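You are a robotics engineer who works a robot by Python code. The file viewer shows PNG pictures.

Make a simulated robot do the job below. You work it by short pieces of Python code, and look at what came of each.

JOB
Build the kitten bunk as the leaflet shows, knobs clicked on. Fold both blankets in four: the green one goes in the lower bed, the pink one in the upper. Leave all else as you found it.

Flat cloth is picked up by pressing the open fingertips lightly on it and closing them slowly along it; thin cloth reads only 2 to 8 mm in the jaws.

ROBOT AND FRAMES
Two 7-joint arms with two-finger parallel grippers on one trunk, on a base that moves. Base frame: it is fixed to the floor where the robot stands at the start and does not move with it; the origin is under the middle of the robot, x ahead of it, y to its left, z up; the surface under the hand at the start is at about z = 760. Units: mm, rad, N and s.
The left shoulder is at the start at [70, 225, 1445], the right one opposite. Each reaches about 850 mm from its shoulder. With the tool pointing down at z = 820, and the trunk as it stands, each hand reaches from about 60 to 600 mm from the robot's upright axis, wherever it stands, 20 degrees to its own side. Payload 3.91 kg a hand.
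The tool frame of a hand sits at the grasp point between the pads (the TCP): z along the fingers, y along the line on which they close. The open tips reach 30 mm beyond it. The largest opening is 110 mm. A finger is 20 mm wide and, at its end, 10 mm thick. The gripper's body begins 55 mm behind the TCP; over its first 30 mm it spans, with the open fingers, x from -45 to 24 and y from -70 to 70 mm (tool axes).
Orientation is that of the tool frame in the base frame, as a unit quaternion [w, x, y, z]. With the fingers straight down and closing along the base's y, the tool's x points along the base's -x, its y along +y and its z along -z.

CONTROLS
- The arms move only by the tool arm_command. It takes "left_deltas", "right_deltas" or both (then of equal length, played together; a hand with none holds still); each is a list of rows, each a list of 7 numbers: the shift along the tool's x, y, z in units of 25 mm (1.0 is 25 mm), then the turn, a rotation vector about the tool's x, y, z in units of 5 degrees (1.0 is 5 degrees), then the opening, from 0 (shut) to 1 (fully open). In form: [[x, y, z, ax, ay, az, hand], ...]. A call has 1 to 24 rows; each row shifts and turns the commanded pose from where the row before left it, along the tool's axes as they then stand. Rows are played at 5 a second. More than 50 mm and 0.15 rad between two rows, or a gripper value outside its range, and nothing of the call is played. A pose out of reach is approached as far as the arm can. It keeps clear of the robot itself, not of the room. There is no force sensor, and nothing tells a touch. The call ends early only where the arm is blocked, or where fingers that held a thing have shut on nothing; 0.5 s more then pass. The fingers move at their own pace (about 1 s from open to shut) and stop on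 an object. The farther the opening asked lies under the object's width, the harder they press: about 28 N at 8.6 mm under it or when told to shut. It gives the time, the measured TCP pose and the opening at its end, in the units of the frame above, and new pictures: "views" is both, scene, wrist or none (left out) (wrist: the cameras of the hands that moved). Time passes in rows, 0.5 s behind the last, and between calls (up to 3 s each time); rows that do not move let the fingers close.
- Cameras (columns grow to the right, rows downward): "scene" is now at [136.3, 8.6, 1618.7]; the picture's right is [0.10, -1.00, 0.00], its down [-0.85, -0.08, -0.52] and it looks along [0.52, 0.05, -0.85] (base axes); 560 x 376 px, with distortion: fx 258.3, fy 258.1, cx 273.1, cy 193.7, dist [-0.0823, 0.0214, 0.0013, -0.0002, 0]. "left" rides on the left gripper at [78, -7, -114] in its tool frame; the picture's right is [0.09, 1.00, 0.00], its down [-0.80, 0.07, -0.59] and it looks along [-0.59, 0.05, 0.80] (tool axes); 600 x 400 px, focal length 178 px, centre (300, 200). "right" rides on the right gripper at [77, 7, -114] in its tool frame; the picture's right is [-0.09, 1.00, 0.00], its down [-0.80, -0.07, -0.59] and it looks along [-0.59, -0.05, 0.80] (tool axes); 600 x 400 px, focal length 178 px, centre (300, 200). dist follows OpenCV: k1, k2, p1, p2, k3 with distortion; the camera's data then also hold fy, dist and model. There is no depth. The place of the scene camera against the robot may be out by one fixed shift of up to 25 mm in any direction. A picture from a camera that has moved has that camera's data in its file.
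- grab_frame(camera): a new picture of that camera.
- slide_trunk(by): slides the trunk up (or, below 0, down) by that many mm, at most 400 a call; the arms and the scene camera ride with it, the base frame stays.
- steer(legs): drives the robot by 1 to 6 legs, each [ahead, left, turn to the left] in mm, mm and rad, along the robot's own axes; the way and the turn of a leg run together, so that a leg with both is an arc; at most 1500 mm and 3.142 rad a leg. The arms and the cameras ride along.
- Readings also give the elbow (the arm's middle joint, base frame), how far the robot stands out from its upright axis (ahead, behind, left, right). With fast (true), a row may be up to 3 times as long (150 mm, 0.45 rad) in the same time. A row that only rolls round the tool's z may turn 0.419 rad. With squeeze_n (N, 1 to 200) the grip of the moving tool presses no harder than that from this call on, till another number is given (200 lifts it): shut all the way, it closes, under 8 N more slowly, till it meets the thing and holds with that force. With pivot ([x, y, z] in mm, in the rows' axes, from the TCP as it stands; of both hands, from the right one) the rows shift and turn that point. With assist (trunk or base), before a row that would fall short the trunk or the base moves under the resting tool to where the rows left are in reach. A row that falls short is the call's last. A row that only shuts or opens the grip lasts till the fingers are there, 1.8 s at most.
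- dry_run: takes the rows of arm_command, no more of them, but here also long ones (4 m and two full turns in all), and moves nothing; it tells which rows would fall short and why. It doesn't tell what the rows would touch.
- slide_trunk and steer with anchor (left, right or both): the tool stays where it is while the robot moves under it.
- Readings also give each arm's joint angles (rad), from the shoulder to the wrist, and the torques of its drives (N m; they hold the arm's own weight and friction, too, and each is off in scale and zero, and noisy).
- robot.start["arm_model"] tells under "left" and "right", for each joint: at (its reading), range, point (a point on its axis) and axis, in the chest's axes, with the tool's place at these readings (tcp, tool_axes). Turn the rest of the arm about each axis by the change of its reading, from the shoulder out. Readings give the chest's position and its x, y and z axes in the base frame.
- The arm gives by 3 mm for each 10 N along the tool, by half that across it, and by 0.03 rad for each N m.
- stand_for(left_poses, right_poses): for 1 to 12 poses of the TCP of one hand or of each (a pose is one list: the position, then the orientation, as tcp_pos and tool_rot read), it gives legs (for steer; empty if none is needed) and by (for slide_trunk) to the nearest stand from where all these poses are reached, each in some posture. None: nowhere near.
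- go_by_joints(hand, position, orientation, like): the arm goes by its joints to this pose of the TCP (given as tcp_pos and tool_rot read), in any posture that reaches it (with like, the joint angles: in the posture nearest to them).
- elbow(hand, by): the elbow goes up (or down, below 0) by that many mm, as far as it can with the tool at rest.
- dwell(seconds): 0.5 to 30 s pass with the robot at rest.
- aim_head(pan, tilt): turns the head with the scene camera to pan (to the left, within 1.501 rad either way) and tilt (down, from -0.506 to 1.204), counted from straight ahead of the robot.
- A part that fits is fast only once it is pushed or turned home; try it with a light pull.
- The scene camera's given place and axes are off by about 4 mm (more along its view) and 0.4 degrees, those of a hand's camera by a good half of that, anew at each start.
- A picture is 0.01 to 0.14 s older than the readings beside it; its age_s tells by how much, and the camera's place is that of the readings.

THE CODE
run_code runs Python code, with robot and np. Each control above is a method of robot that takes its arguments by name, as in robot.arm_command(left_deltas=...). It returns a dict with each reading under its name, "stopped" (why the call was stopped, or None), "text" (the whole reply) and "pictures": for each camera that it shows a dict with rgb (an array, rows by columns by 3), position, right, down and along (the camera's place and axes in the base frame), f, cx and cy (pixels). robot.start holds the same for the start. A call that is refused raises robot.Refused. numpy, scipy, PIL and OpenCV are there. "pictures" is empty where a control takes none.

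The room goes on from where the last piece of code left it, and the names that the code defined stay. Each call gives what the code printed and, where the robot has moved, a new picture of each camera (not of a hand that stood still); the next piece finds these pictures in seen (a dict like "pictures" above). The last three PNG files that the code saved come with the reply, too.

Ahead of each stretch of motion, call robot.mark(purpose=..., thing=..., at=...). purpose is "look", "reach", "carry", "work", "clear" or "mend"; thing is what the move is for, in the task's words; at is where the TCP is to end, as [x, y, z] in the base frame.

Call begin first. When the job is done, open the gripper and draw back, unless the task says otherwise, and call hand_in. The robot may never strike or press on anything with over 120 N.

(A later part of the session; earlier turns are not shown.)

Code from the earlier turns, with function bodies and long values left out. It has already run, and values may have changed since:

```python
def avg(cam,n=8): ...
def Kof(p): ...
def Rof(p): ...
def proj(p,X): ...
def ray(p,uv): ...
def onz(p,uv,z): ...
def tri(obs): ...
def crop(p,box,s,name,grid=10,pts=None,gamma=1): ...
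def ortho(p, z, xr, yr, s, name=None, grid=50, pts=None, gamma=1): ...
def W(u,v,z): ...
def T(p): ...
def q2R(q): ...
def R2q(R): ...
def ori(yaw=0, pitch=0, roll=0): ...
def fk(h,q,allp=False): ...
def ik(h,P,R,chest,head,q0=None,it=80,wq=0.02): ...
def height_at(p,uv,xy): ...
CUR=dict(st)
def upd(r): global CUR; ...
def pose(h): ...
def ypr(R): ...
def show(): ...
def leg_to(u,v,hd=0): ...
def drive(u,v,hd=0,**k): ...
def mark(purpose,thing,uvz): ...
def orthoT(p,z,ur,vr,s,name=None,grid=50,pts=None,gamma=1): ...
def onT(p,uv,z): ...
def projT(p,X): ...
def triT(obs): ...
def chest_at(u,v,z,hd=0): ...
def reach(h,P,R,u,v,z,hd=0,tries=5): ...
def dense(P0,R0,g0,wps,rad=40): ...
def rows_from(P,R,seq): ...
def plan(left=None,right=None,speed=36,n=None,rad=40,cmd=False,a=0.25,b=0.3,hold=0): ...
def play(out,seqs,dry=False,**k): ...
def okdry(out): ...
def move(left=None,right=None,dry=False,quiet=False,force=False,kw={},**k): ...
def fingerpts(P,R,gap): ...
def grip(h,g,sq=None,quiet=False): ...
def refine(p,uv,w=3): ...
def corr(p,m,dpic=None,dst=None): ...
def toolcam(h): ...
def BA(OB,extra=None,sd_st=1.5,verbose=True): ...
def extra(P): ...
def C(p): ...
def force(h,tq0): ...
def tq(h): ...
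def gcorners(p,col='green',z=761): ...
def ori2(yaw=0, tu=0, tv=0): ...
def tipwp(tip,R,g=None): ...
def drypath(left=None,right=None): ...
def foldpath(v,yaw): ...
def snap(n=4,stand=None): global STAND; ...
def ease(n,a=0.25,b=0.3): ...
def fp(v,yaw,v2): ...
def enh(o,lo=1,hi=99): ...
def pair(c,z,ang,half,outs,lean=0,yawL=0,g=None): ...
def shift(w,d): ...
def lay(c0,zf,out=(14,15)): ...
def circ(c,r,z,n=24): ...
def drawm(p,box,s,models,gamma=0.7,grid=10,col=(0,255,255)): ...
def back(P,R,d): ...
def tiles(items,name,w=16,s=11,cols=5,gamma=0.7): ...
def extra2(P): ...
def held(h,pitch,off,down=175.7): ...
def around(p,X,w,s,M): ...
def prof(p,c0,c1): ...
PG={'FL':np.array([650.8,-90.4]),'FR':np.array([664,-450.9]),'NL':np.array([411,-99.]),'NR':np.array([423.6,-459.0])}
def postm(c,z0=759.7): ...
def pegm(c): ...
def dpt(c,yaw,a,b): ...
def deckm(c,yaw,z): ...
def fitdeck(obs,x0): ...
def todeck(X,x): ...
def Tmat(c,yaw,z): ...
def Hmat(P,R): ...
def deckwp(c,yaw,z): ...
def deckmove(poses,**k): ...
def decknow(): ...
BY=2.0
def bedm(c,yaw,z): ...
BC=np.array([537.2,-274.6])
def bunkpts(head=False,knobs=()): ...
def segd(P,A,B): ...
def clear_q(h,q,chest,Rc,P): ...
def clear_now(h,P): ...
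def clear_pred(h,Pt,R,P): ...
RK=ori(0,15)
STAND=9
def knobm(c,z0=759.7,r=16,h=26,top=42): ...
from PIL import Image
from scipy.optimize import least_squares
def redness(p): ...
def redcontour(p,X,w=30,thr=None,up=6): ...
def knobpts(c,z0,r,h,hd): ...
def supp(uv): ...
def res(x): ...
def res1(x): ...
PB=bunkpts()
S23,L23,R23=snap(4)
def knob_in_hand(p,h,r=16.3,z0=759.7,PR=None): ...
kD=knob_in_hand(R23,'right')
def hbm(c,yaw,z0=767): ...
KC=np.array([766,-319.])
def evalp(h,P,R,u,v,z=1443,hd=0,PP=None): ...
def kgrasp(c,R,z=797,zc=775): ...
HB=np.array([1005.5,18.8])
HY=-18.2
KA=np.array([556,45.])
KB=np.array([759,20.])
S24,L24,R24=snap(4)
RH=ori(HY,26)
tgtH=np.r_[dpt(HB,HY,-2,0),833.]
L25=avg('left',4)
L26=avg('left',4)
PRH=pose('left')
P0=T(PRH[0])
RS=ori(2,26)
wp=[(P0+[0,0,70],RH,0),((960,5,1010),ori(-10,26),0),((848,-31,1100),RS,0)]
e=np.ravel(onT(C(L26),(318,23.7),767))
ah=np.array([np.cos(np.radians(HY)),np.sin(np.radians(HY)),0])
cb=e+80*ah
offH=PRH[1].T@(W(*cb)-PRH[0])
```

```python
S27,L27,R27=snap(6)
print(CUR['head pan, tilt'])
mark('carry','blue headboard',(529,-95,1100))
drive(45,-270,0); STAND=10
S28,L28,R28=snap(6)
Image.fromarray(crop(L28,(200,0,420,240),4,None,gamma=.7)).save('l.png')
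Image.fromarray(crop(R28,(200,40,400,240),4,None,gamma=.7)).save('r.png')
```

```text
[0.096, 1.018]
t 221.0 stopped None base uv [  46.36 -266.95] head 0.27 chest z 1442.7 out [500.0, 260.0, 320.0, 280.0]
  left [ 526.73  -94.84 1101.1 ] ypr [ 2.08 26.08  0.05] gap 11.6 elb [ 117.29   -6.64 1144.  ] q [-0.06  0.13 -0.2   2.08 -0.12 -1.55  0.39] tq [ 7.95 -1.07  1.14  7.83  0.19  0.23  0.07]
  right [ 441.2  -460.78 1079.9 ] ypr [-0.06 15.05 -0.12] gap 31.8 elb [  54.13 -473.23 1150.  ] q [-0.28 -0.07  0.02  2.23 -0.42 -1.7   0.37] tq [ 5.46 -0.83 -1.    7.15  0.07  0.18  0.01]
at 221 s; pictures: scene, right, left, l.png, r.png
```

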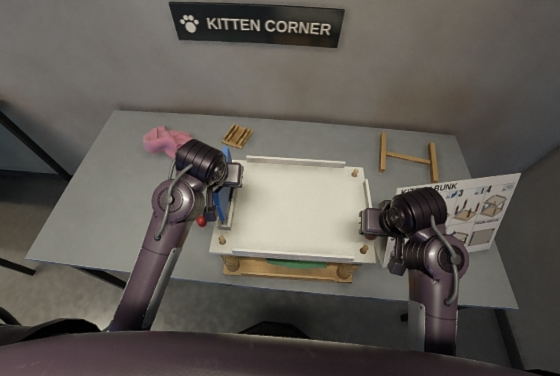

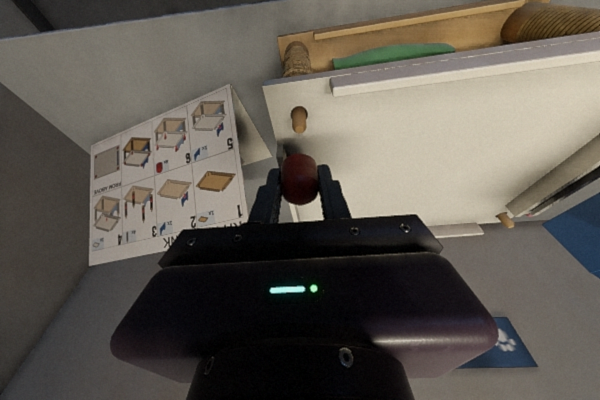

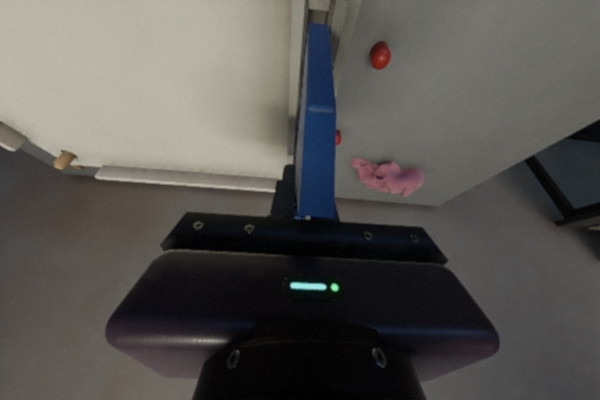

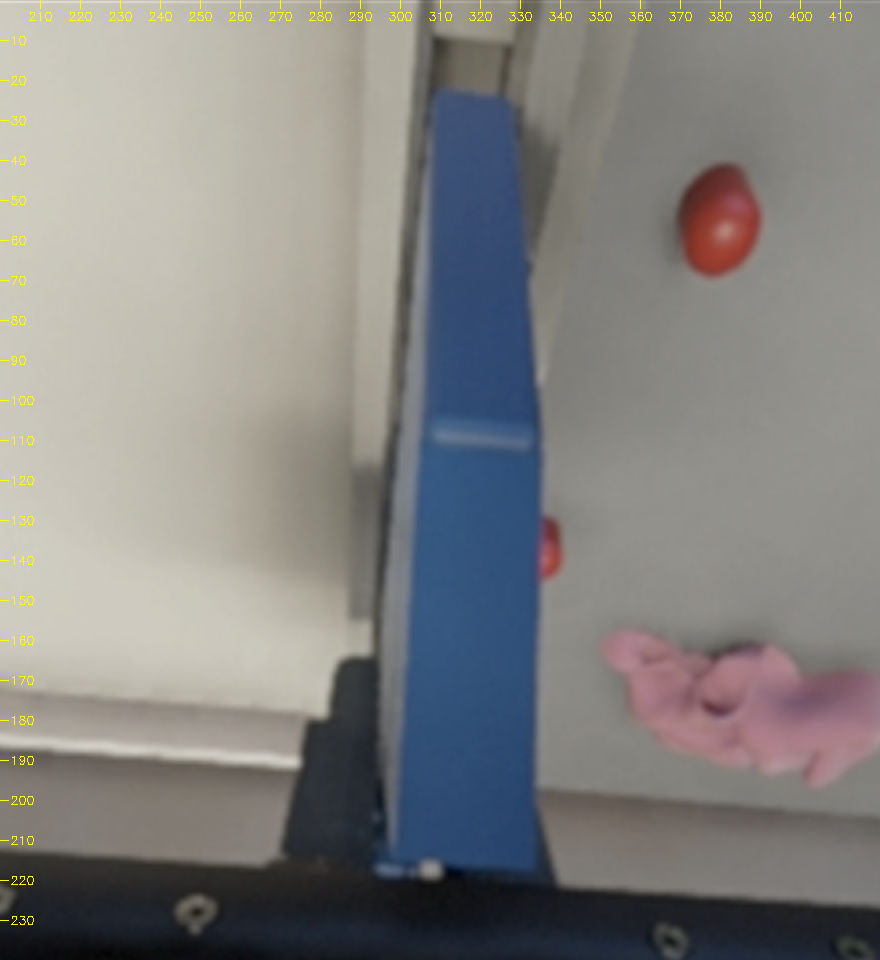

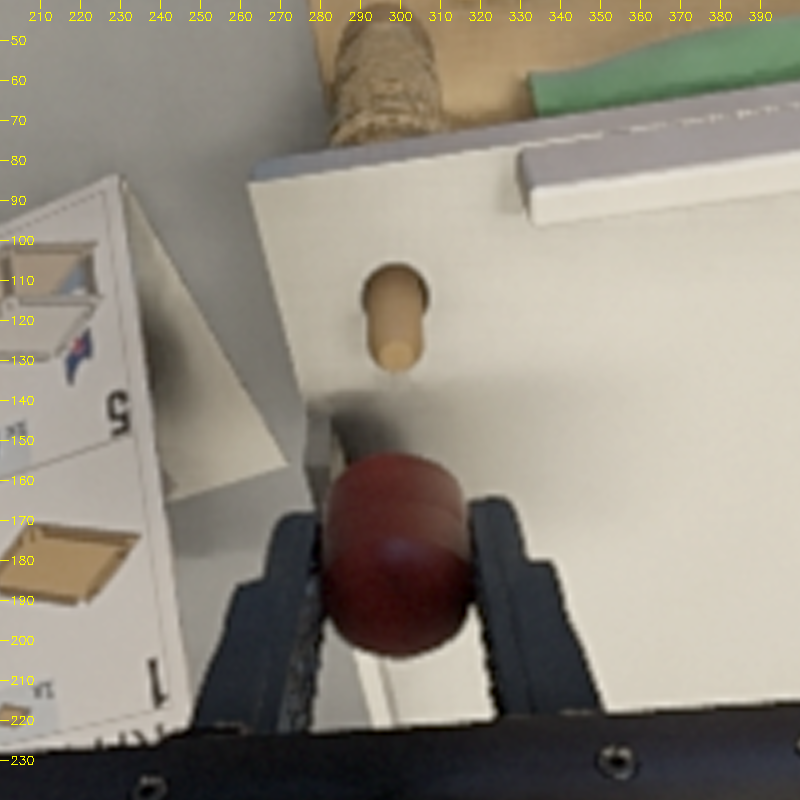

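```python
M=deckm(BC,BY,987)+[circ(PG[k],4,1014,10) for k in PG]
def seg(c,yaw,a0,b0,a1,b1,z,n=14): return np.array([np.r_[dpt(c,yaw,a0+(a1-a0)*t,b0+(b1-b0)*t),z] for t in np.linspace(0,1,n)])
M+=[seg(BC,BY,-82,173,-82,187,1011,5),seg(BC,BY,-82,173,-82,187,987,5),seg(BC,BY,-82,173,82,173,987,20),seg(BC,BY,-82,187,82,187,987,20)]
Image.fromarray(drawm(L28,(240,0,400,130),7,M)).save('l.png')
o=[around(R28,np.r_[PG['NR'][:2],1000],25,10,M),around(R28,np.r_[PG['FL'][:2],1000],25,10,M)]
o2=[around(L28,np.r_[PG['FR'][:2],1000],25,10,M),around(S28,np.r_[PG['NL'][:2],1000],25,10,M)]
Image.fromarray(np.vstack([np.hstack(o),np.hstack(o2)])).save('r.png')
Image.fromarray(drawm(R28,(480,130,600,260),8,M)).save('r2.png')
```

```text
at 221 s; pictures: l.png, r.png, r2.png
```

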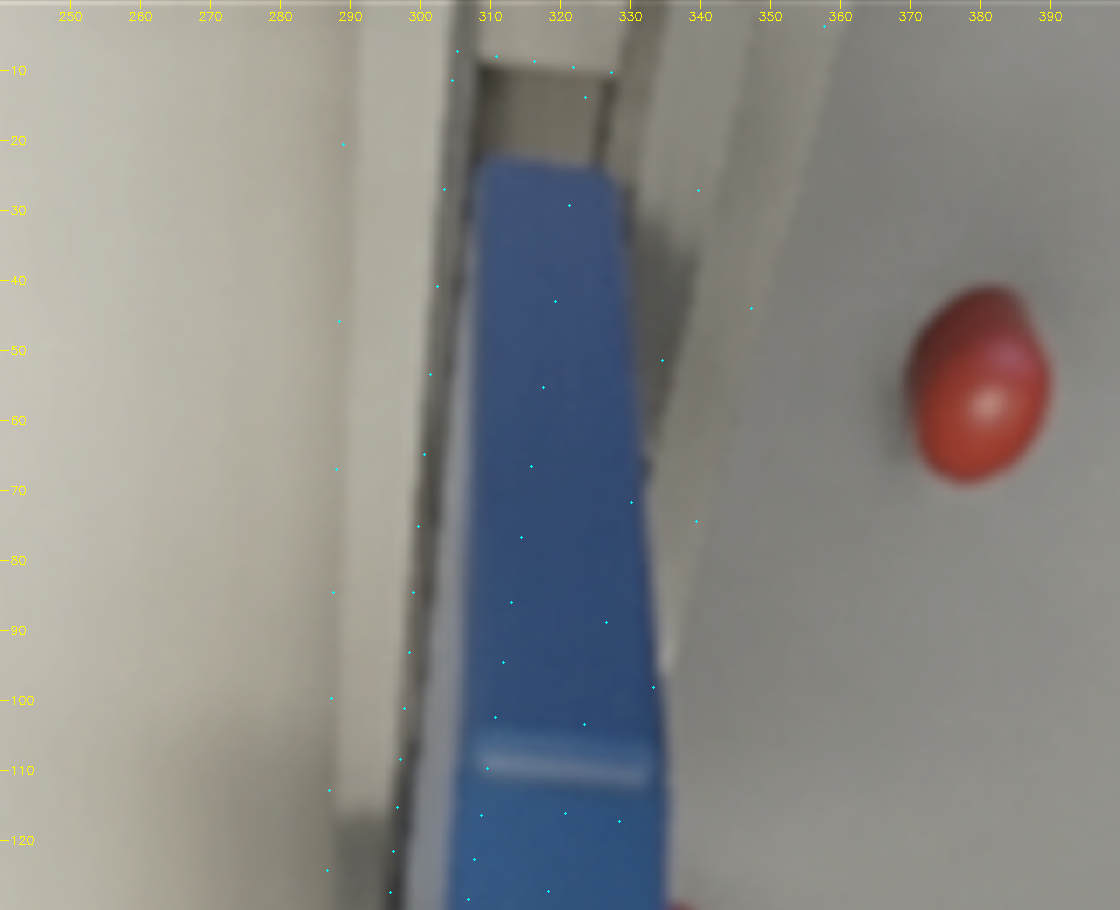

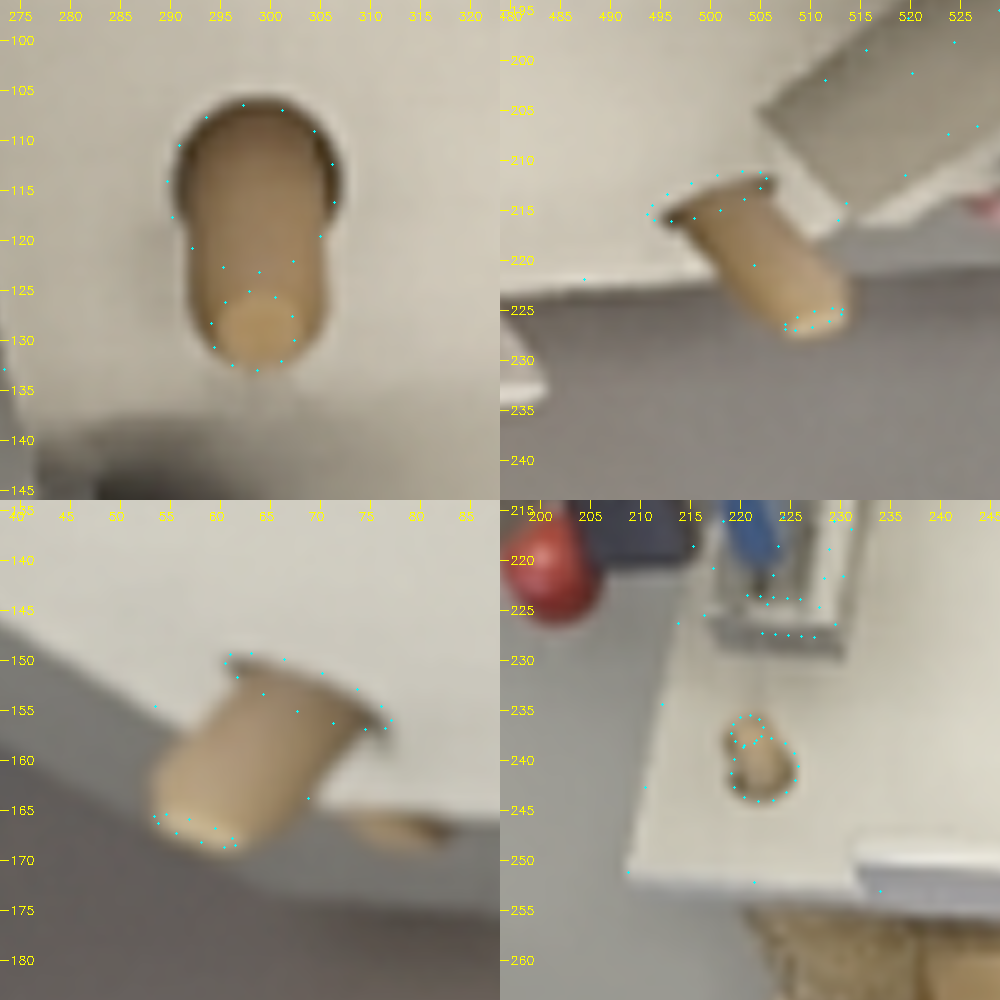

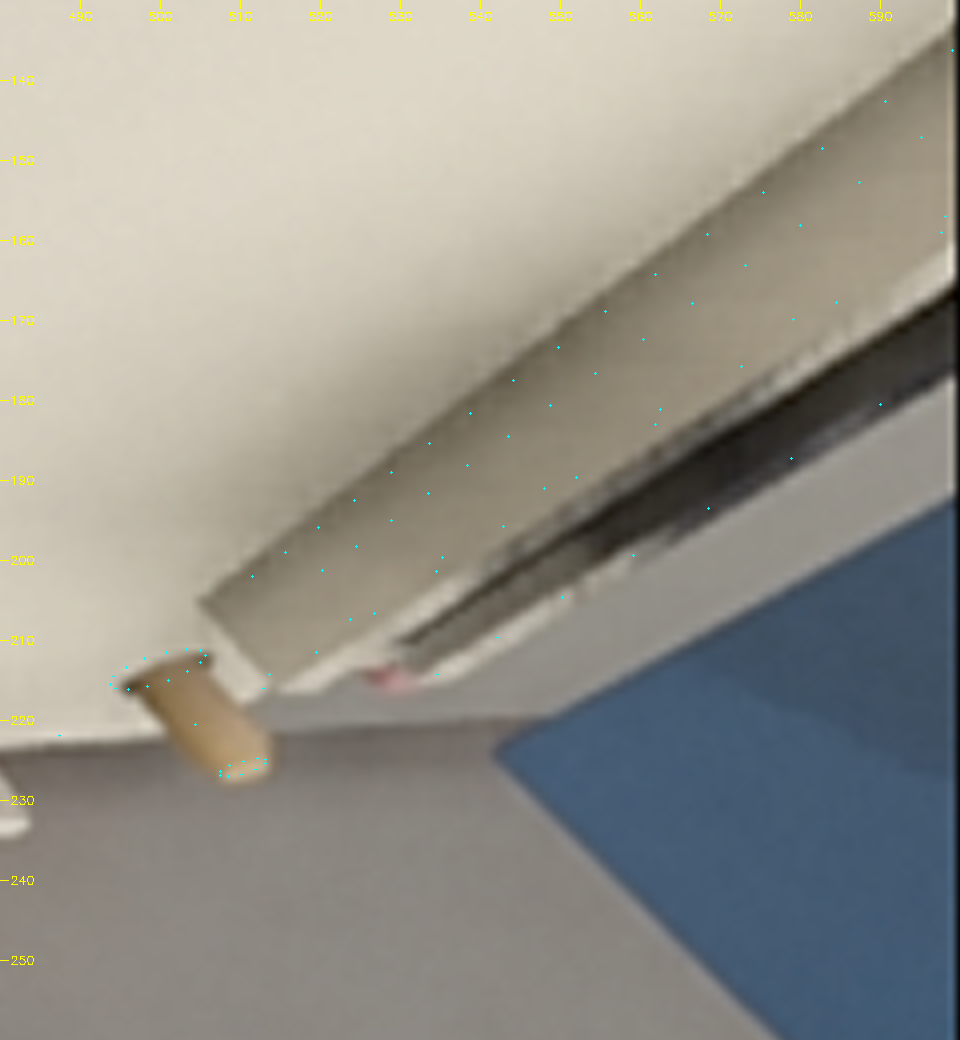

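```python
SLc=np.array([531.2,-94.2]); RS=ori(2,25.9)
def tcp_for(pt,R,off): return np.array(pt,float)-T(R@off)
P1=tcp_for(np.r_[SLc,1015],RS,offH); print(P1)
mark('carry','blue headboard',tcp_for(np.r_[SLc,987],RS,offH))
move(left=[(P1,RS,0)],speed=10)
L29=avg('left',4); L29['cam']='l'; L29['stand']=STAND
R29=avg('right',4); R29['cam']='r'; R29['stand']=STAND
P,R=pose('left'); print(T(P+R@offH)); tqL=tq('left')
Image.fromarray(drawm(L29,(260,0,380,130),7,M)).save('l.png')
Image.fromarray(drawm(R29,(480,130,600,260),7,[hbm(SLc,2,1015)])).save('r.png')
```

```text
[ 530.    -94.82 1080.2 ]
rows 3
t 222.1 stopped None base uv [  46.45 -266.98] head 0.27 chest z 1442.7 out [510.0, 260.0, 330.0, 280.0]
  left [ 530.32  -94.56 1079.5 ] ypr [ 2.08 26.08  0.05] gap 11.6 elb [ 113.76   -0.52 1145.  ] q [-0.07  0.15 -0.21  2.04 -0.12 -1.49  0.4 ] tq [ 7.37 -0.18  0.68  8.9   0.37  0.32  0.13]
  right [ 442.34 -460.77 1079.6 ] ypr [-0.06 14.94 -0.11] gap 31.8 elb [  54.13 -473.23 1150.  ] q [-0.28 -0.07  0.02  2.23 -0.42 -1.7   0.37] tq [ 4.53 -0.93 -1.    7.77 -0.02  0.32  0.02]
[ 531.73  -93.88 1014.3 ]
at 222 s; pictures: scene, left, l.png, r.png
```

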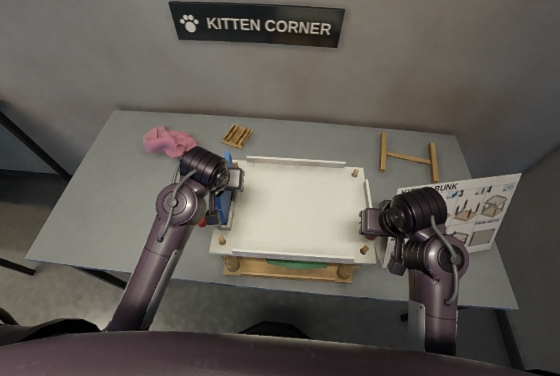

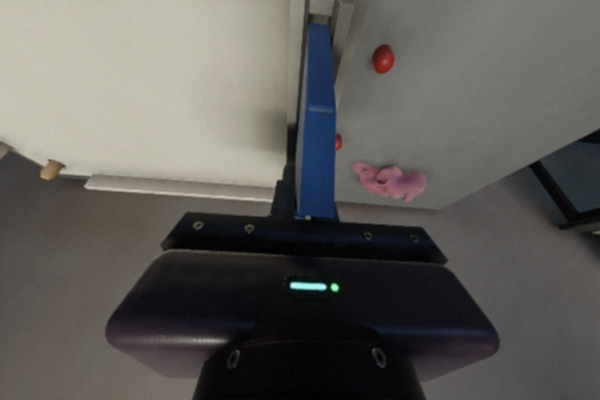

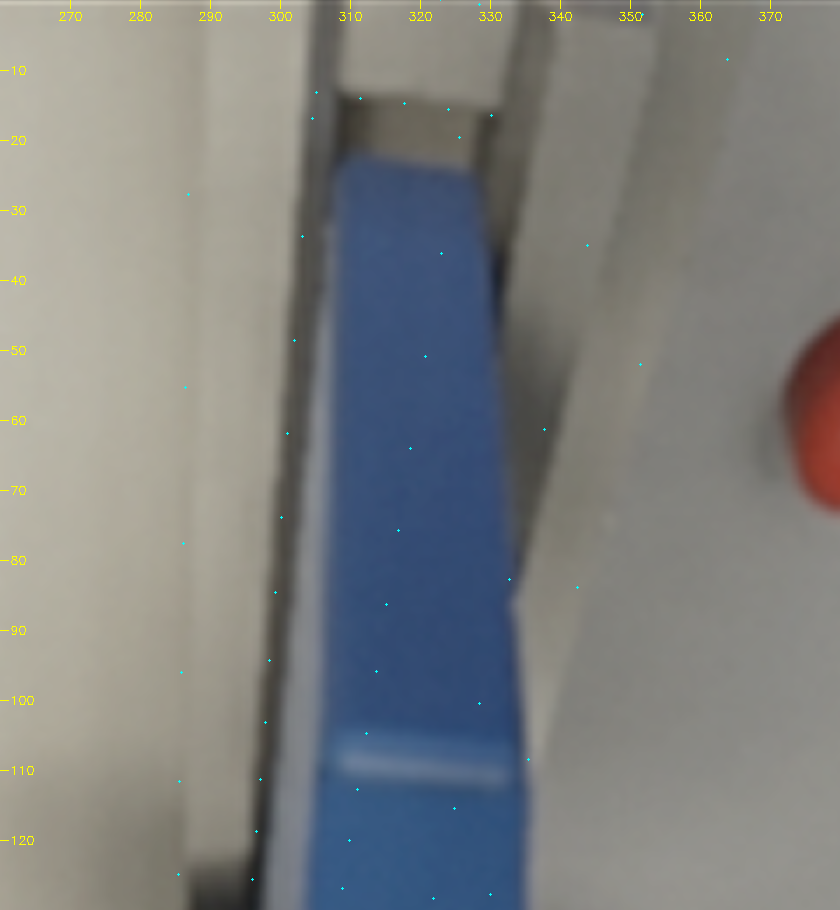

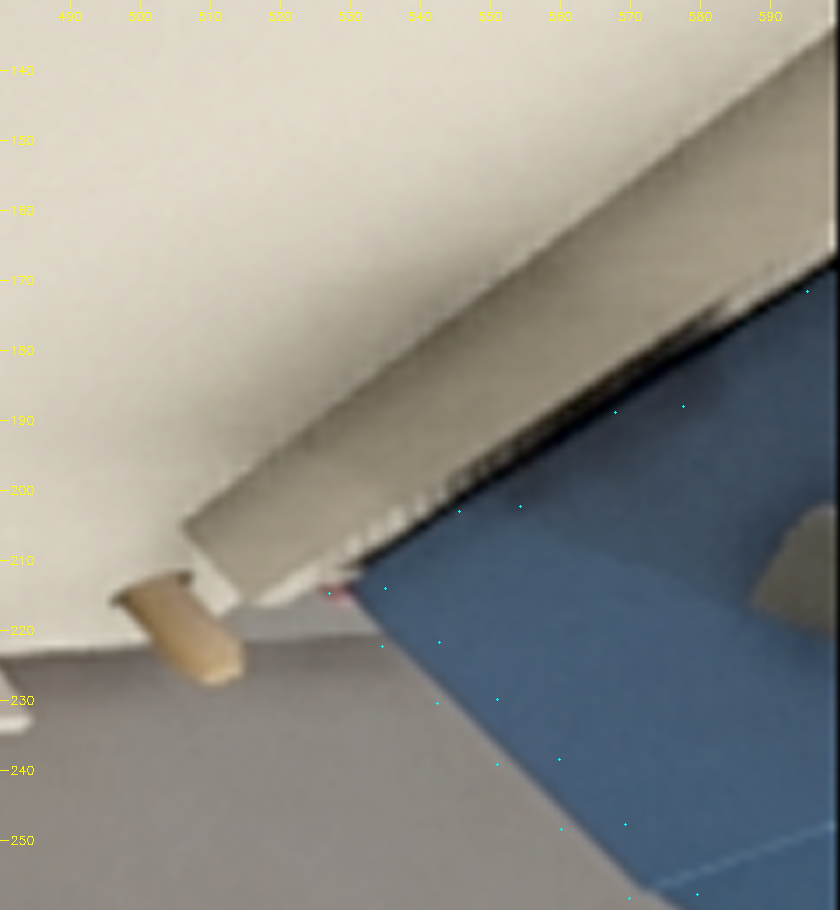

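```python
print(np.ravel(onT(C(L29),(318,23.7),1014.3)),np.ravel(onT(C(L29),(319.5,14.3),1011)))
P2=tcp_for(np.r_[SLc,984],RS,offH)
move(left=[(P2,RS,0)],n=6,cmd=True)
P,R=pose('left'); print(T(P+R@offH),force('left',tqL))
L30=avg('left',4); L30['cam']='l'; L30['stand']=STAND
Image.fromarray(drawm(L30,(260,0,380,130),6,M)).save('l.png')
```

```text
[ 451.55  -96.9  1014.3 ] [ 448.66  -96.62 1011.  ]
rows 6
t 223.4 stopped None base uv [  46.45 -266.98] head 0.27 chest z 1443.0 out [510.0, 260.0, 330.0, 280.0]
  left [ 530.62  -94.23 1055.2 ] ypr [ 2.08 26.08  0.05] gap 11.6 elb [ 110.23    5.61 1146.  ] q [-0.09  0.18 -0.22  1.98 -0.1  -1.42  0.42] tq [ 3.22 -0.35 -0.67  2.67 -0.08 -0.21  0.13]
  right [ 441.15 -460.97 1079.9 ] ypr [-0.06 15.05 -0.12] gap 31.8 elb [  54.13 -473.23 1150.  ] q [-0.28 -0.07  0.02  2.23 -0.42 -1.7   0.37] tq [ 5.39 -0.52 -1.01  7.22  0.05  0.33  0.05]
[532.02 -93.54 990.  ] [  3.29  -2.07 -15.05]
at 223 s; pictures: scene, left, l.png
```

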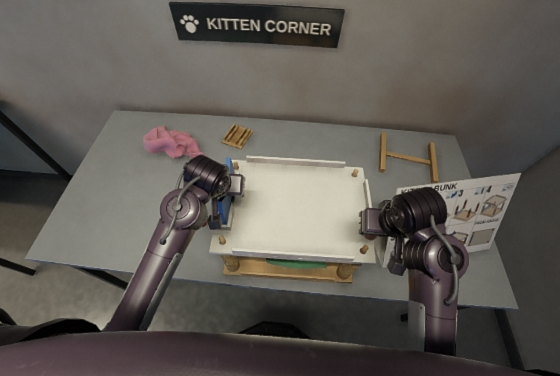

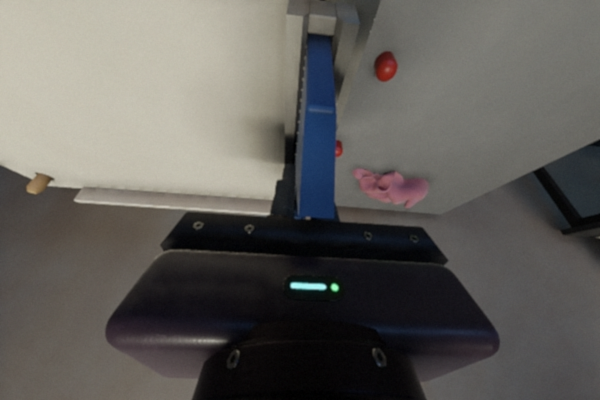

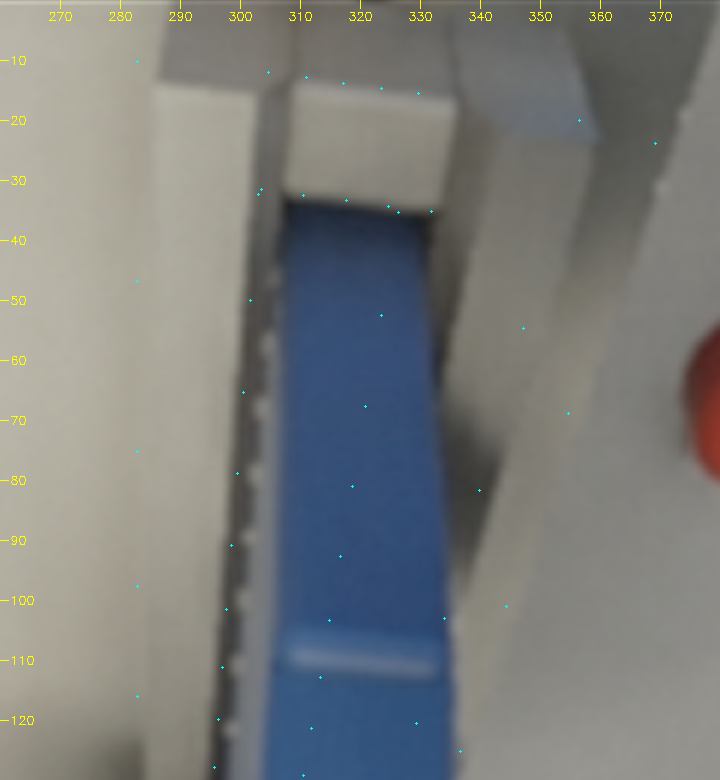

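```python
mark('work','blue headboard',P2)
move(left=[(P2+[0,0,-9],RS,0)],n=3,cmd=True)
P,R=pose('left'); print(T(P+R@offH),force('left',tqL))
L31=avg('left',4); L31['cam']='l'; L31['stand']=STAND
Image.fromarray(np.hstack([crop(L30,(280,0,360,130),6,None,gamma=.7),crop(L31,(280,0,360,130),6,None,gamma=.7)])).save('l.png')
```

```text
rows 3
t 224.4 stopped None base uv [  46.36 -266.95] head 0.27 chest z 1442.9 out [510.0, 260.0, 340.0, 280.0]
  left [ 530.62  -94.23 1054.2 ] ypr [ 2.14 27.25 -0.02] gap 11.8 elb [ 108.36   10.25 1147.  ] q [-0.09  0.19 -0.24  1.98 -0.09 -1.39  0.43] tq [-2.72  0.36 -3.39 -3.88 -0.48 -0.96  0.11]
  right [ 440.52 -461.01 1079.8 ] ypr [-0.06 15.05 -0.12] gap 31.8 elb [  55.1  -473.49 1149.  ] q [-0.27 -0.07  0.02  2.22 -0.42 -1.7   0.37] tq [ 5.05 -0.98 -1.06  7.62 -0.01  0.19  0.01]
[533.36 -93.56 989.05] [  5.92  -4.51 -31.4 ]
at 224 s; pictures: scene, l.png
```

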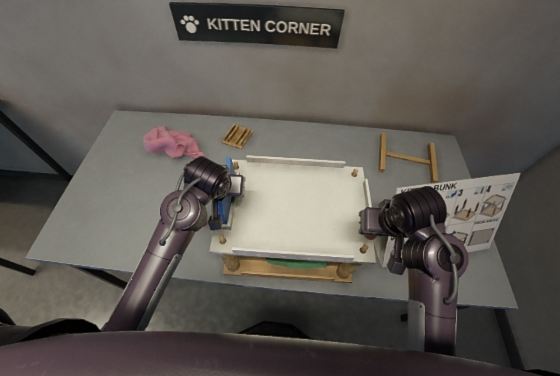

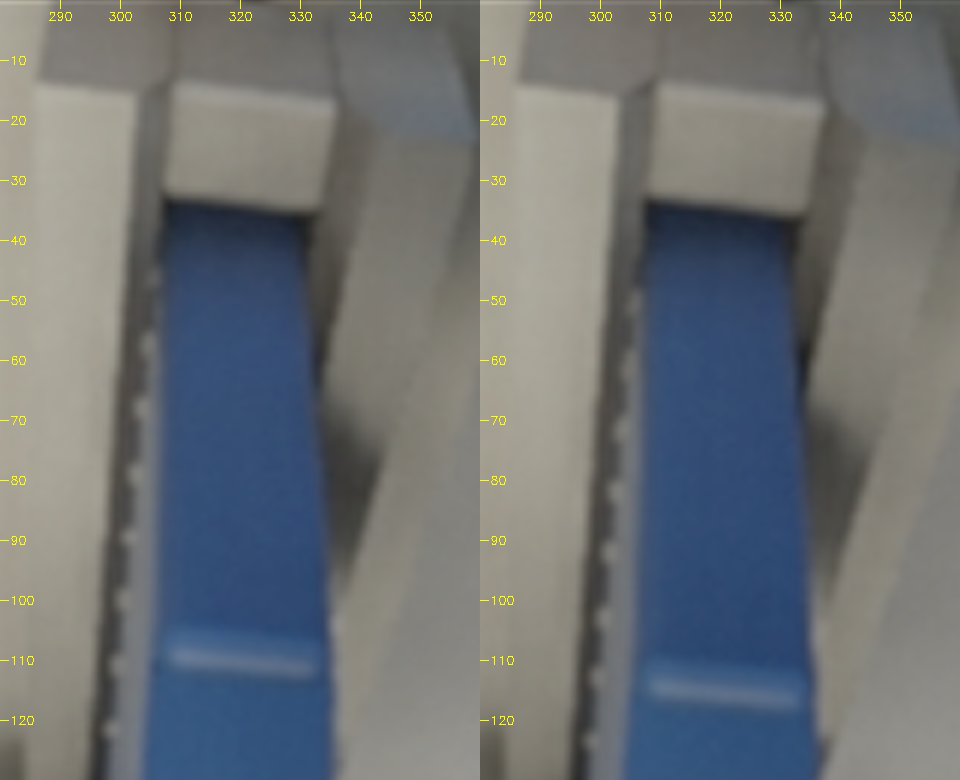

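```python
def fitknob(ps,c0,w=24):
    obs=[(p,redcontour(p,np.r_[c0,778.],w=w)) for p in ps]
    f=lambda x:np.concatenate([supp(projT(C(p),knobpts(x[:2],759.7,16.3,24,11.5)))-supp(c) for p,c in obs])
    s=least_squares(f,c0,loss='soft_l1',f_scale=.5); return s.x.round(1),round(np.abs(s.fun).max(),2)
for ps in([L28],[L29],[L30],[S23],[L28,L30,S23]): print('A',fitknob(ps,KA))
for ps in([S23],[R24],[S23,R24]): print('B',fitknob(ps,KB))
print('C',fitknob([R24],KC))
Image.fromarray(np.hstack([around(R24,np.r_[KC,778],22,10,[knobpts(KC,759.7,16.3,24,11.5)[::4]]),around(L30,np.r_[KA,778],22,10,[knobpts(KA,759.7,16.3,24,11.5)[::4]])])).save('k.png')
```

```text
A (array([558.8,  46.1]), np.float64(1.73))
A (array([558.3,  46.1]), np.float64(1.57))
A (array([558.6,  46.2]), np.float64(1.67))
A (array([556.5,  46.4]), np.float64(0.74))
A (array([558.3,  46.2]), np.float64(1.58))
B (array([759.2,  20.8]), np.float64(1.0))
B (array([759.6,  20.5]), np.float64(0.7))
B (array([759.6,  20.5]), np.float64(1.12))
C (array([ 769. , -317.2]), np.float64(2.63))
at 224 s; pictures: k.png
```

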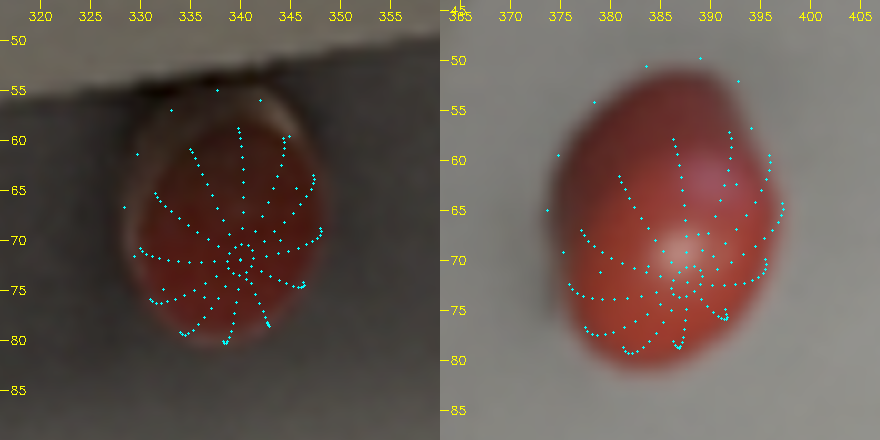

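```python
KA=np.array([558,46.2]); KB=np.array([759.5,20.6]); KC=np.array([766,-318.5])
PB=bunkpts(True)
RA=ori(0,20); tA=kgrasp(KA,RA,797,775); preA=back(tA,RA,60)
print(evalp('left',tA,RA,46.4,-267,PP=PB),evalp('left',preA,RA,46.4,-267,PP=PB))
mark('clear','blue headboard',(528,-94,1115))
move(left=[((530.4,-94.4,1056),RS,0.3)],n=2,hold=2,cmd=True,quiet=True)
print(CUR['left_finger_gap'])
wp=[((528,-94,1118),RS,0.3),((525,10,1112),ori(1,23),0.4),((530,46,1020),RA,0.5),(preA,RA,0.5)]
mark('reach','red knob',tA)
move(left=wp,speed=36,rad=35)
S32,L32,R32=snap(4)
print(fitknob([L32],KA,30),clear_now('left',PB))
```

```text
(0.0, 0.0, array([ 0.12,  0.2 ,  0.01,  0.98, -0.27, -0.73,  0.22]), {'upper': 221, 'fore': 86, 'j5': 61, 'wrist': 68, 'body': 64, 'cam': 108}) (0.0, 0.0, array([-0.04,  0.18,  0.12,  1.32, -0.35, -0.92,  0.24]), {'upper': 252, 'fore': 104, 'j5': 70, 'wrist': 68, 'body': 26, 'cam': 91})
32.6
rows 16
t 229.2 stopped None base uv [  46.45 -266.98] head 0.27 chest z 1442.7 out [510.0, 260.0, 370.0, 280.0]
  left [531.15  46.97 853.2 ] ypr [ 0.01 20.23  0.12] gap 53.6 elb [ 132.01  -40.52 1143.  ] q [-0.01 -0.01  0.29  1.33 -0.16 -0.97 -0.14] tq [ 7.43  1.47 -1.07  8.07  0.01  0.06  0.09]
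  right [ 442.1 -460.5 1079.8] ypr [-0.06 15.05 -0.12] gap 31.8 elb [  54.13 -473.23 1150.  ] q [-0.28 -0.07  0.02  2.23 -0.42 -1.7   0.37] tq [ 4.97 -0.77 -1.06  7.34  0.03  0.27  0.02]
(array([557.3,  46.3]), np.float64(1.22)) {'upper': 237, 'fore': 83, 'j5': 71, 'wrist': 68, 'body': 25, 'cam': 91}
at 229 s; pictures: scene, left
```

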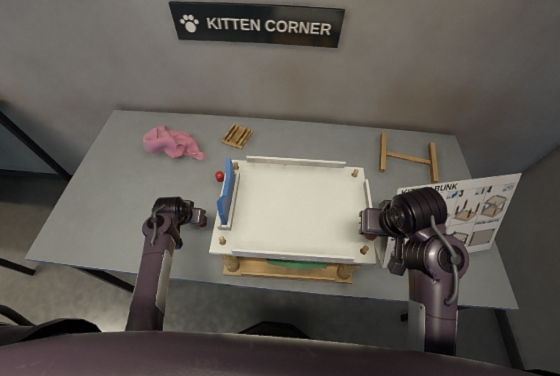

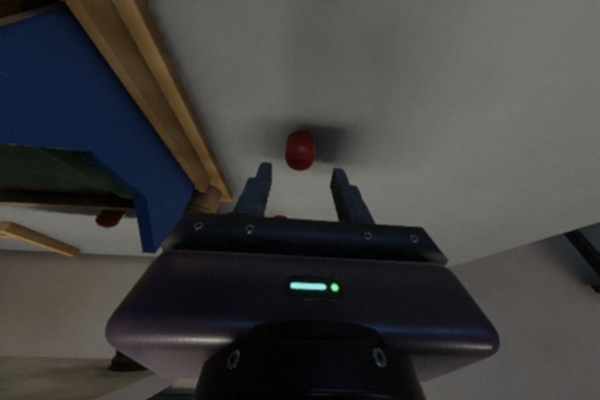

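```python
KA=np.array([556.5,46.3]); tA=kgrasp(KA,RA,797,775)
move(left=[(tA,RA,0.45)],speed=16,quiet=True)
grip('left',0.0)
L33=avg('left',6); L33['cam']='l'; L33['stand']=STAND
kA=knob_in_hand(L33,'left'); print([np.round(x,2) for x in kA])
Image.fromarray(crop(L33,(240,130,360,230),7,None,gamma=.7)).save('l.png')
hovL=tcp_for(np.r_[PG['NL'][:2],1036],RA,kA[1])+[10,0,0]; print(hovL)
wp=[((528,48,870),RA,0),((470,46,1040),RA,0),((425,-10,1080),RA,0),(hovL,RA,0)]
move(left=wp,speed=36,rad=45,dry=True)
for w in wp: print(evalp('left',w[0],RA,46.4,-267,PP=PB))
```

```text
t 231.7 stopped None base uv [  46.45 -266.98] head 0.27 chest z 1442.7 out [520.0, 260.0, 370.0, 280.0]
  left [548.33  45.77 797.  ] ypr [ 0.02 19.99  0.03] gap 32.8 elb [ 172.46  -28.7  1148.  ] q [ 0.13  0.03  0.26  1.   -0.13 -0.79 -0.16] tq [ 8.75  1.6  -0.8   7.87 -0.09  0.18  0.06]
  right [ 442.23 -460.43 1079.7 ] ypr [-0.06 15.05 -0.12] gap 31.8 elb [  53.17 -472.97 1150.  ] q [-0.28 -0.07  0.02  2.23 -0.42 -1.7   0.37] tq [ 4.83 -0.94 -0.96  7.5   0.    0.27  0.05]
[array([556.27,  46.6 , 759.7 ]), array([ 5.29,  0.8 , 37.77]), array([-0.34,  0.  , -0.94]), np.float64(0.31)]
[ 413.05  -99.8  1073.3 ]
rows 15 every row is in reach
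(0.0, 0.0, array([-0.06,  0.16,  0.15,  1.39, -0.37, -0.97,  0.23]), {'upper': 255, 'fore': 113, 'j5': 79, 'wrist': 69, 'body': 21, 'cam': 92})
(0.0, 0.0, array([-0.14, -0.26,  0.52,  2.06, -0.56, -1.5 , -0.01]), {'upper': 260, 'fore': 177, 'j5': 145, 'wrist': 109, 'body': 54, 'cam': 156})
(0.0, 0.0, array([-0.35, -0.28,  0.32,  2.31, -0.52, -1.57,  0.1 ]), {'upper': 318, 'fore': 199, 'j5': 159, 'wrist': 100, 'body': 56, 'cam': 166})
(0.1, 0.0, array([-0.42,  0.15, -0.14,  2.32, -0.4 , -1.54,  0.6 ]), {'upper': 351, 'fore': 184, 'j5': 142, 'wrist': 75, 'body': 53, 'cam': 146})
at 232 s; pictures: scene, left, l.png
```

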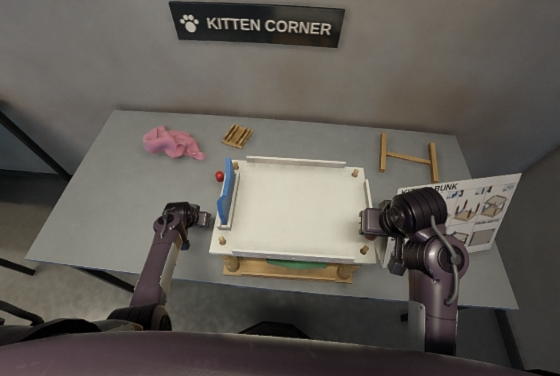

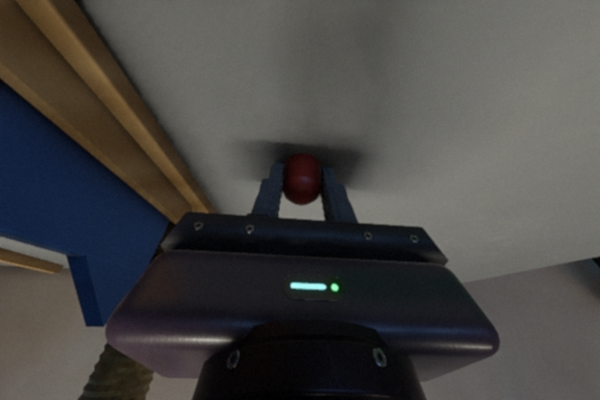

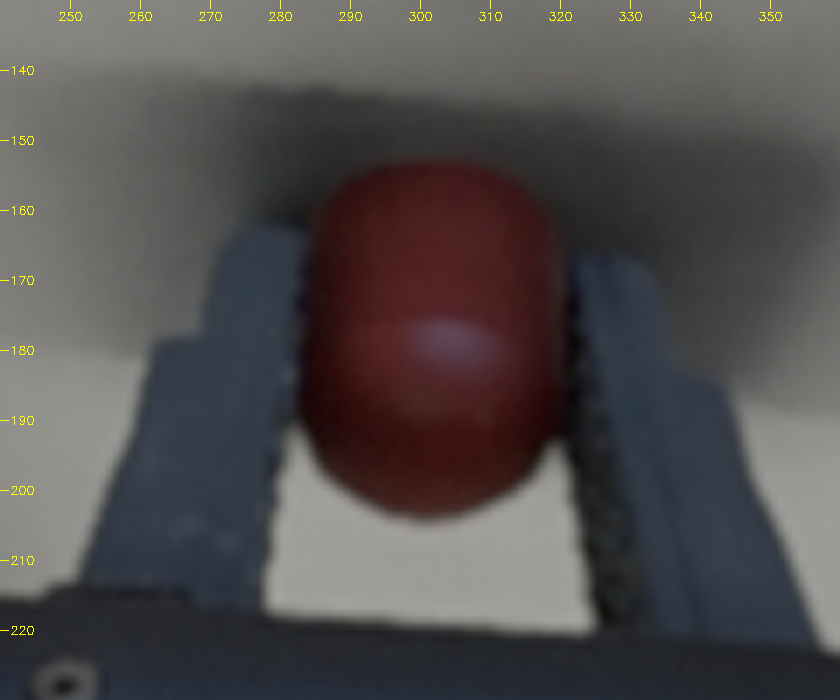

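```python
print(np.ravel(onT(C(R28),(298.9,128.7),1014)),np.ravel(onT(C(R28),(298.8,114.3),987)),PG['NR'])
NRp=np.array([423.5,-458.6])
hovR=tcp_for(np.r_[NRp,1022],RK,kD[1]); print(hovR)
hovL=tcp_for(np.r_[PG['NL'][:2],1030],RA,kA[1])
wp=[((534,54,870),RA,0),((470,52,1040),RA,0),((418,-10,1078),RA,0),(hovL,RA,0)]
mark('carry','red knobs',hovL)
move(left=wp,right=[(hovR,RK,0)],speed=36,rad=45)
S34,L34,R34=snap(6)
def knobM(h,k):
    P,R=pose(h); c=T(P+R@k[1]); return c,[circ(c,16.3,c[2],24),circ(c,6.3,c[2],12)]
cL,mL=knobM('left',kA); cR,mR=knobM('right',kD); print(cL,cR)
Mp=[circ(PG[k],4,1014,10) for k in PG]+[circ(PG[k],8.7,987,14) for k in PG]
Image.fromarray(np.hstack([drawm(L34,(270,110,335,190),9,Mp+mL),drawm(R34,(270,110,335,190),9,Mp+mR)])).save('l.png')
```

```text
[ 423.19 -458.4  1014.  ] [ 422.78 -457.92  987.  ] [ 423.6 -459. ]
[ 418.59 -458.41 1059.39]
rows 16
t 238.1 stopped None base uv [  46.45 -266.98] head 0.27 chest z 1442.6 out [400.0, 260.0, 520.0, 280.0]
  left [ 401.49  -98.9  1067.3 ] ypr [ 0.02 19.99  0.03] gap 32.8 elb [ 281.05  190.64 1350.  ] q [ 1.06  0.95 -1.54  2.28 -1.32 -0.81  2.77] tq [ 9.18  1.6   7.75  2.42  0.23 -0.29  0.05]
  right [ 418.   -458.48 1059.3 ] ypr [-0.06 14.94 -0.11] gap 31.8 elb [  23.06 -488.7  1157.  ] q [-0.38 -0.01 -0.01  2.26 -0.42 -1.61  0.42] tq [ 4.21 -1.01 -0.72  7.42  0.03  0.19  0.03]
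[ 409.43  -98.07 1030.  ] [ 422.87 -458.75 1021.91]
at 238 s; pictures: scene, right, left, l.png
```

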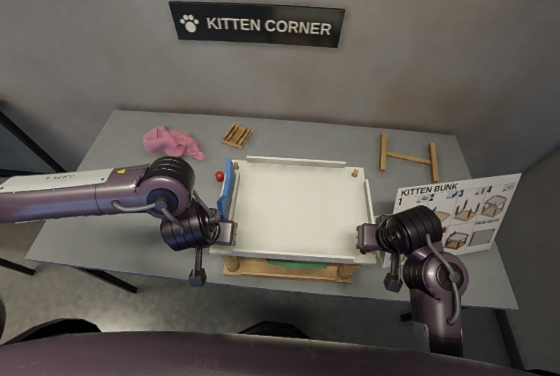

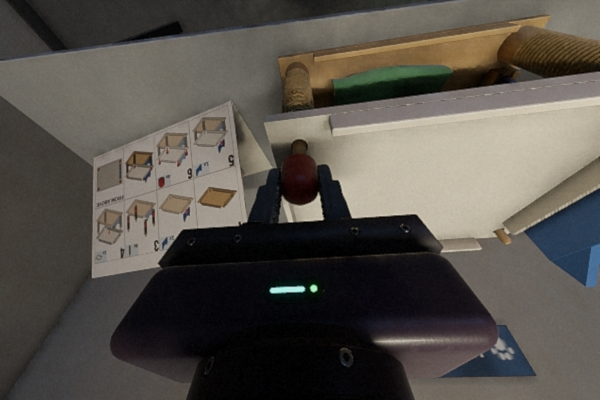

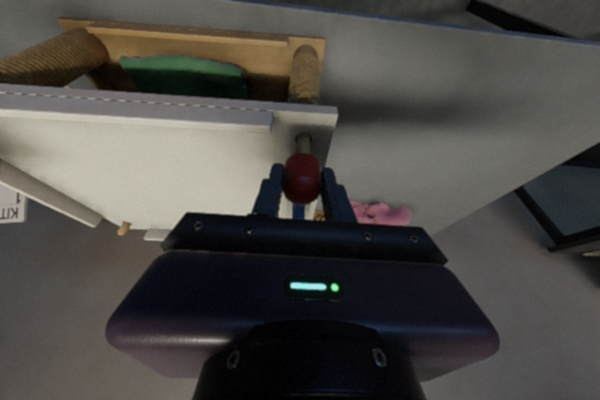

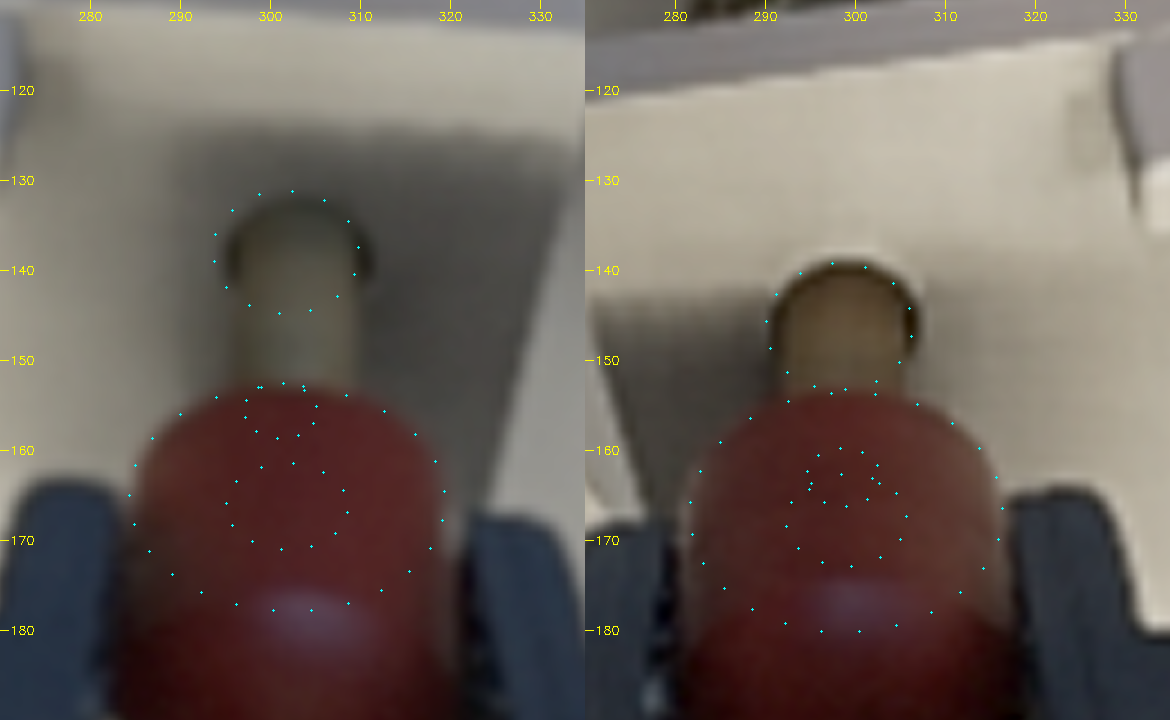

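```python
NRp=np.array([423.4,-458.2]); NLp=np.array([411.6,-97.6])
tqR=tq('right'); tqL=tq('left')
def kstate(h,k,t0): 
    P,R=pose(h); print(h,'knob base',T(P+R@k[1]).round(1),'F',force(h,t0).round(1),'ypr',ypr(R),'gap',CUR[h+'_finger_gap'])
mark('carry','red knob',tcp_for(np.r_[NRp,988],RK,kD[1]))
move(right=[(tcp_for(np.r_[NRp,1017],RK,kD[1]),RK,0),(tcp_for(np.r_[NRp,998],RK,kD[1]),RK,0)],n=5,rad=2,quiet=True)
kstate('right',kD,tqR)
R35=avg('right',4); R35['cam']='r'; R35['stand']=STAND
Image.fromarray(np.hstack([crop(R34,(265,120,335,215),8,None,gamma=.7),crop(R35,(265,120,335,215),8,None,gamma=.7)])).save('r.png')
```

```text
right knob base [ 423.  -457.6  998. ] F [ 2.  -0.6 -0.4] ypr [-0.05 14.81 -0.21] gap 31.8
at 239 s; pictures: scene, right, r.png
```

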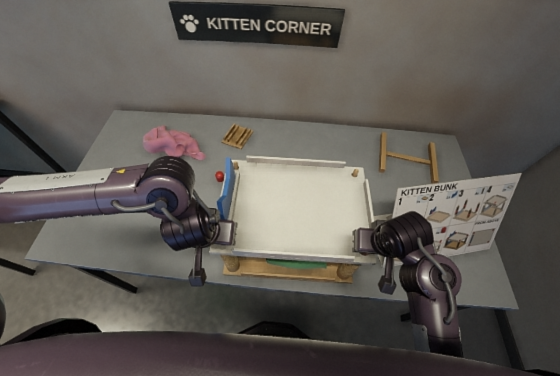

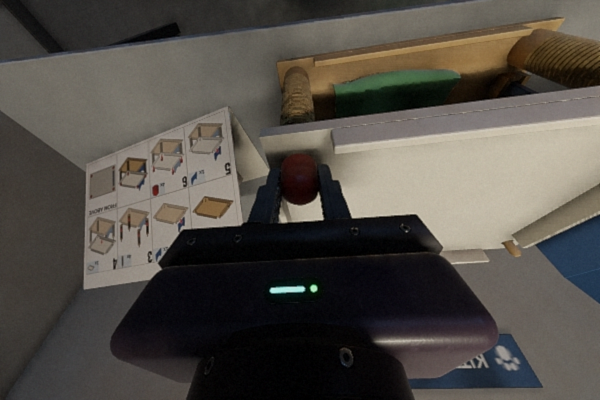

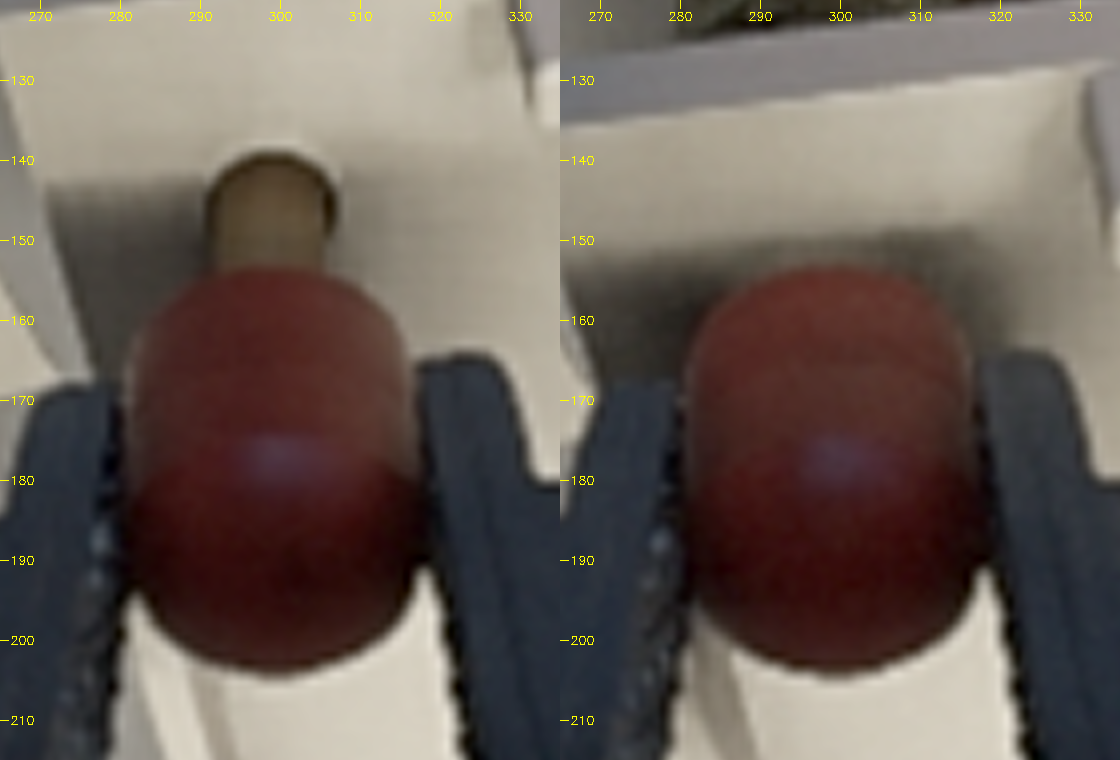

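```python
NRp=np.array([423.2,-457.8])
mark('work','red knob',tcp_for(np.r_[NRp,988],RK,kD[1]))
r=move(right=[(tcp_for(np.r_[NRp,979],RK,kD[1]),RK,0)],n=5,cmd=True,quiet=True)
kstate('right',kD,tqR); print(r['text'][:300])
R36=avg('right',4); R36['cam']='r'; R36['stand']=STAND
Image.fromarray(np.hstack([crop(R35,(265,120,335,215),8,None,gamma=.7),crop(R36,(265,120,335,215),8,None,gamma=.7)])).save('r.png')
```

```text
right knob base [ 423.6 -457.3  991.1] F [  4.5   1.9 -26.2] ypr [-0.26 15.86 -0.2 ] gap 31.8
clock: 240.6
left_tcp_pos: [412.1, 8.8, 1067.5]
left_tool_rot: [0.173, -0.129, 0.976, 0.023]
left_finger_gap: 32.8
left_joint angles: [1.056, 0.955, -1.538, 2.269, -1.312, -0.806, 2.763]
left_joint torques: [9.16, 1.05, 7.83, 2.51, 0.35, -0.31, 0.09]
left_elbow: [222.0, 257.0, 1350.0]
right_tcp_pos:
at 241 s; pictures: scene, right, r.png
```

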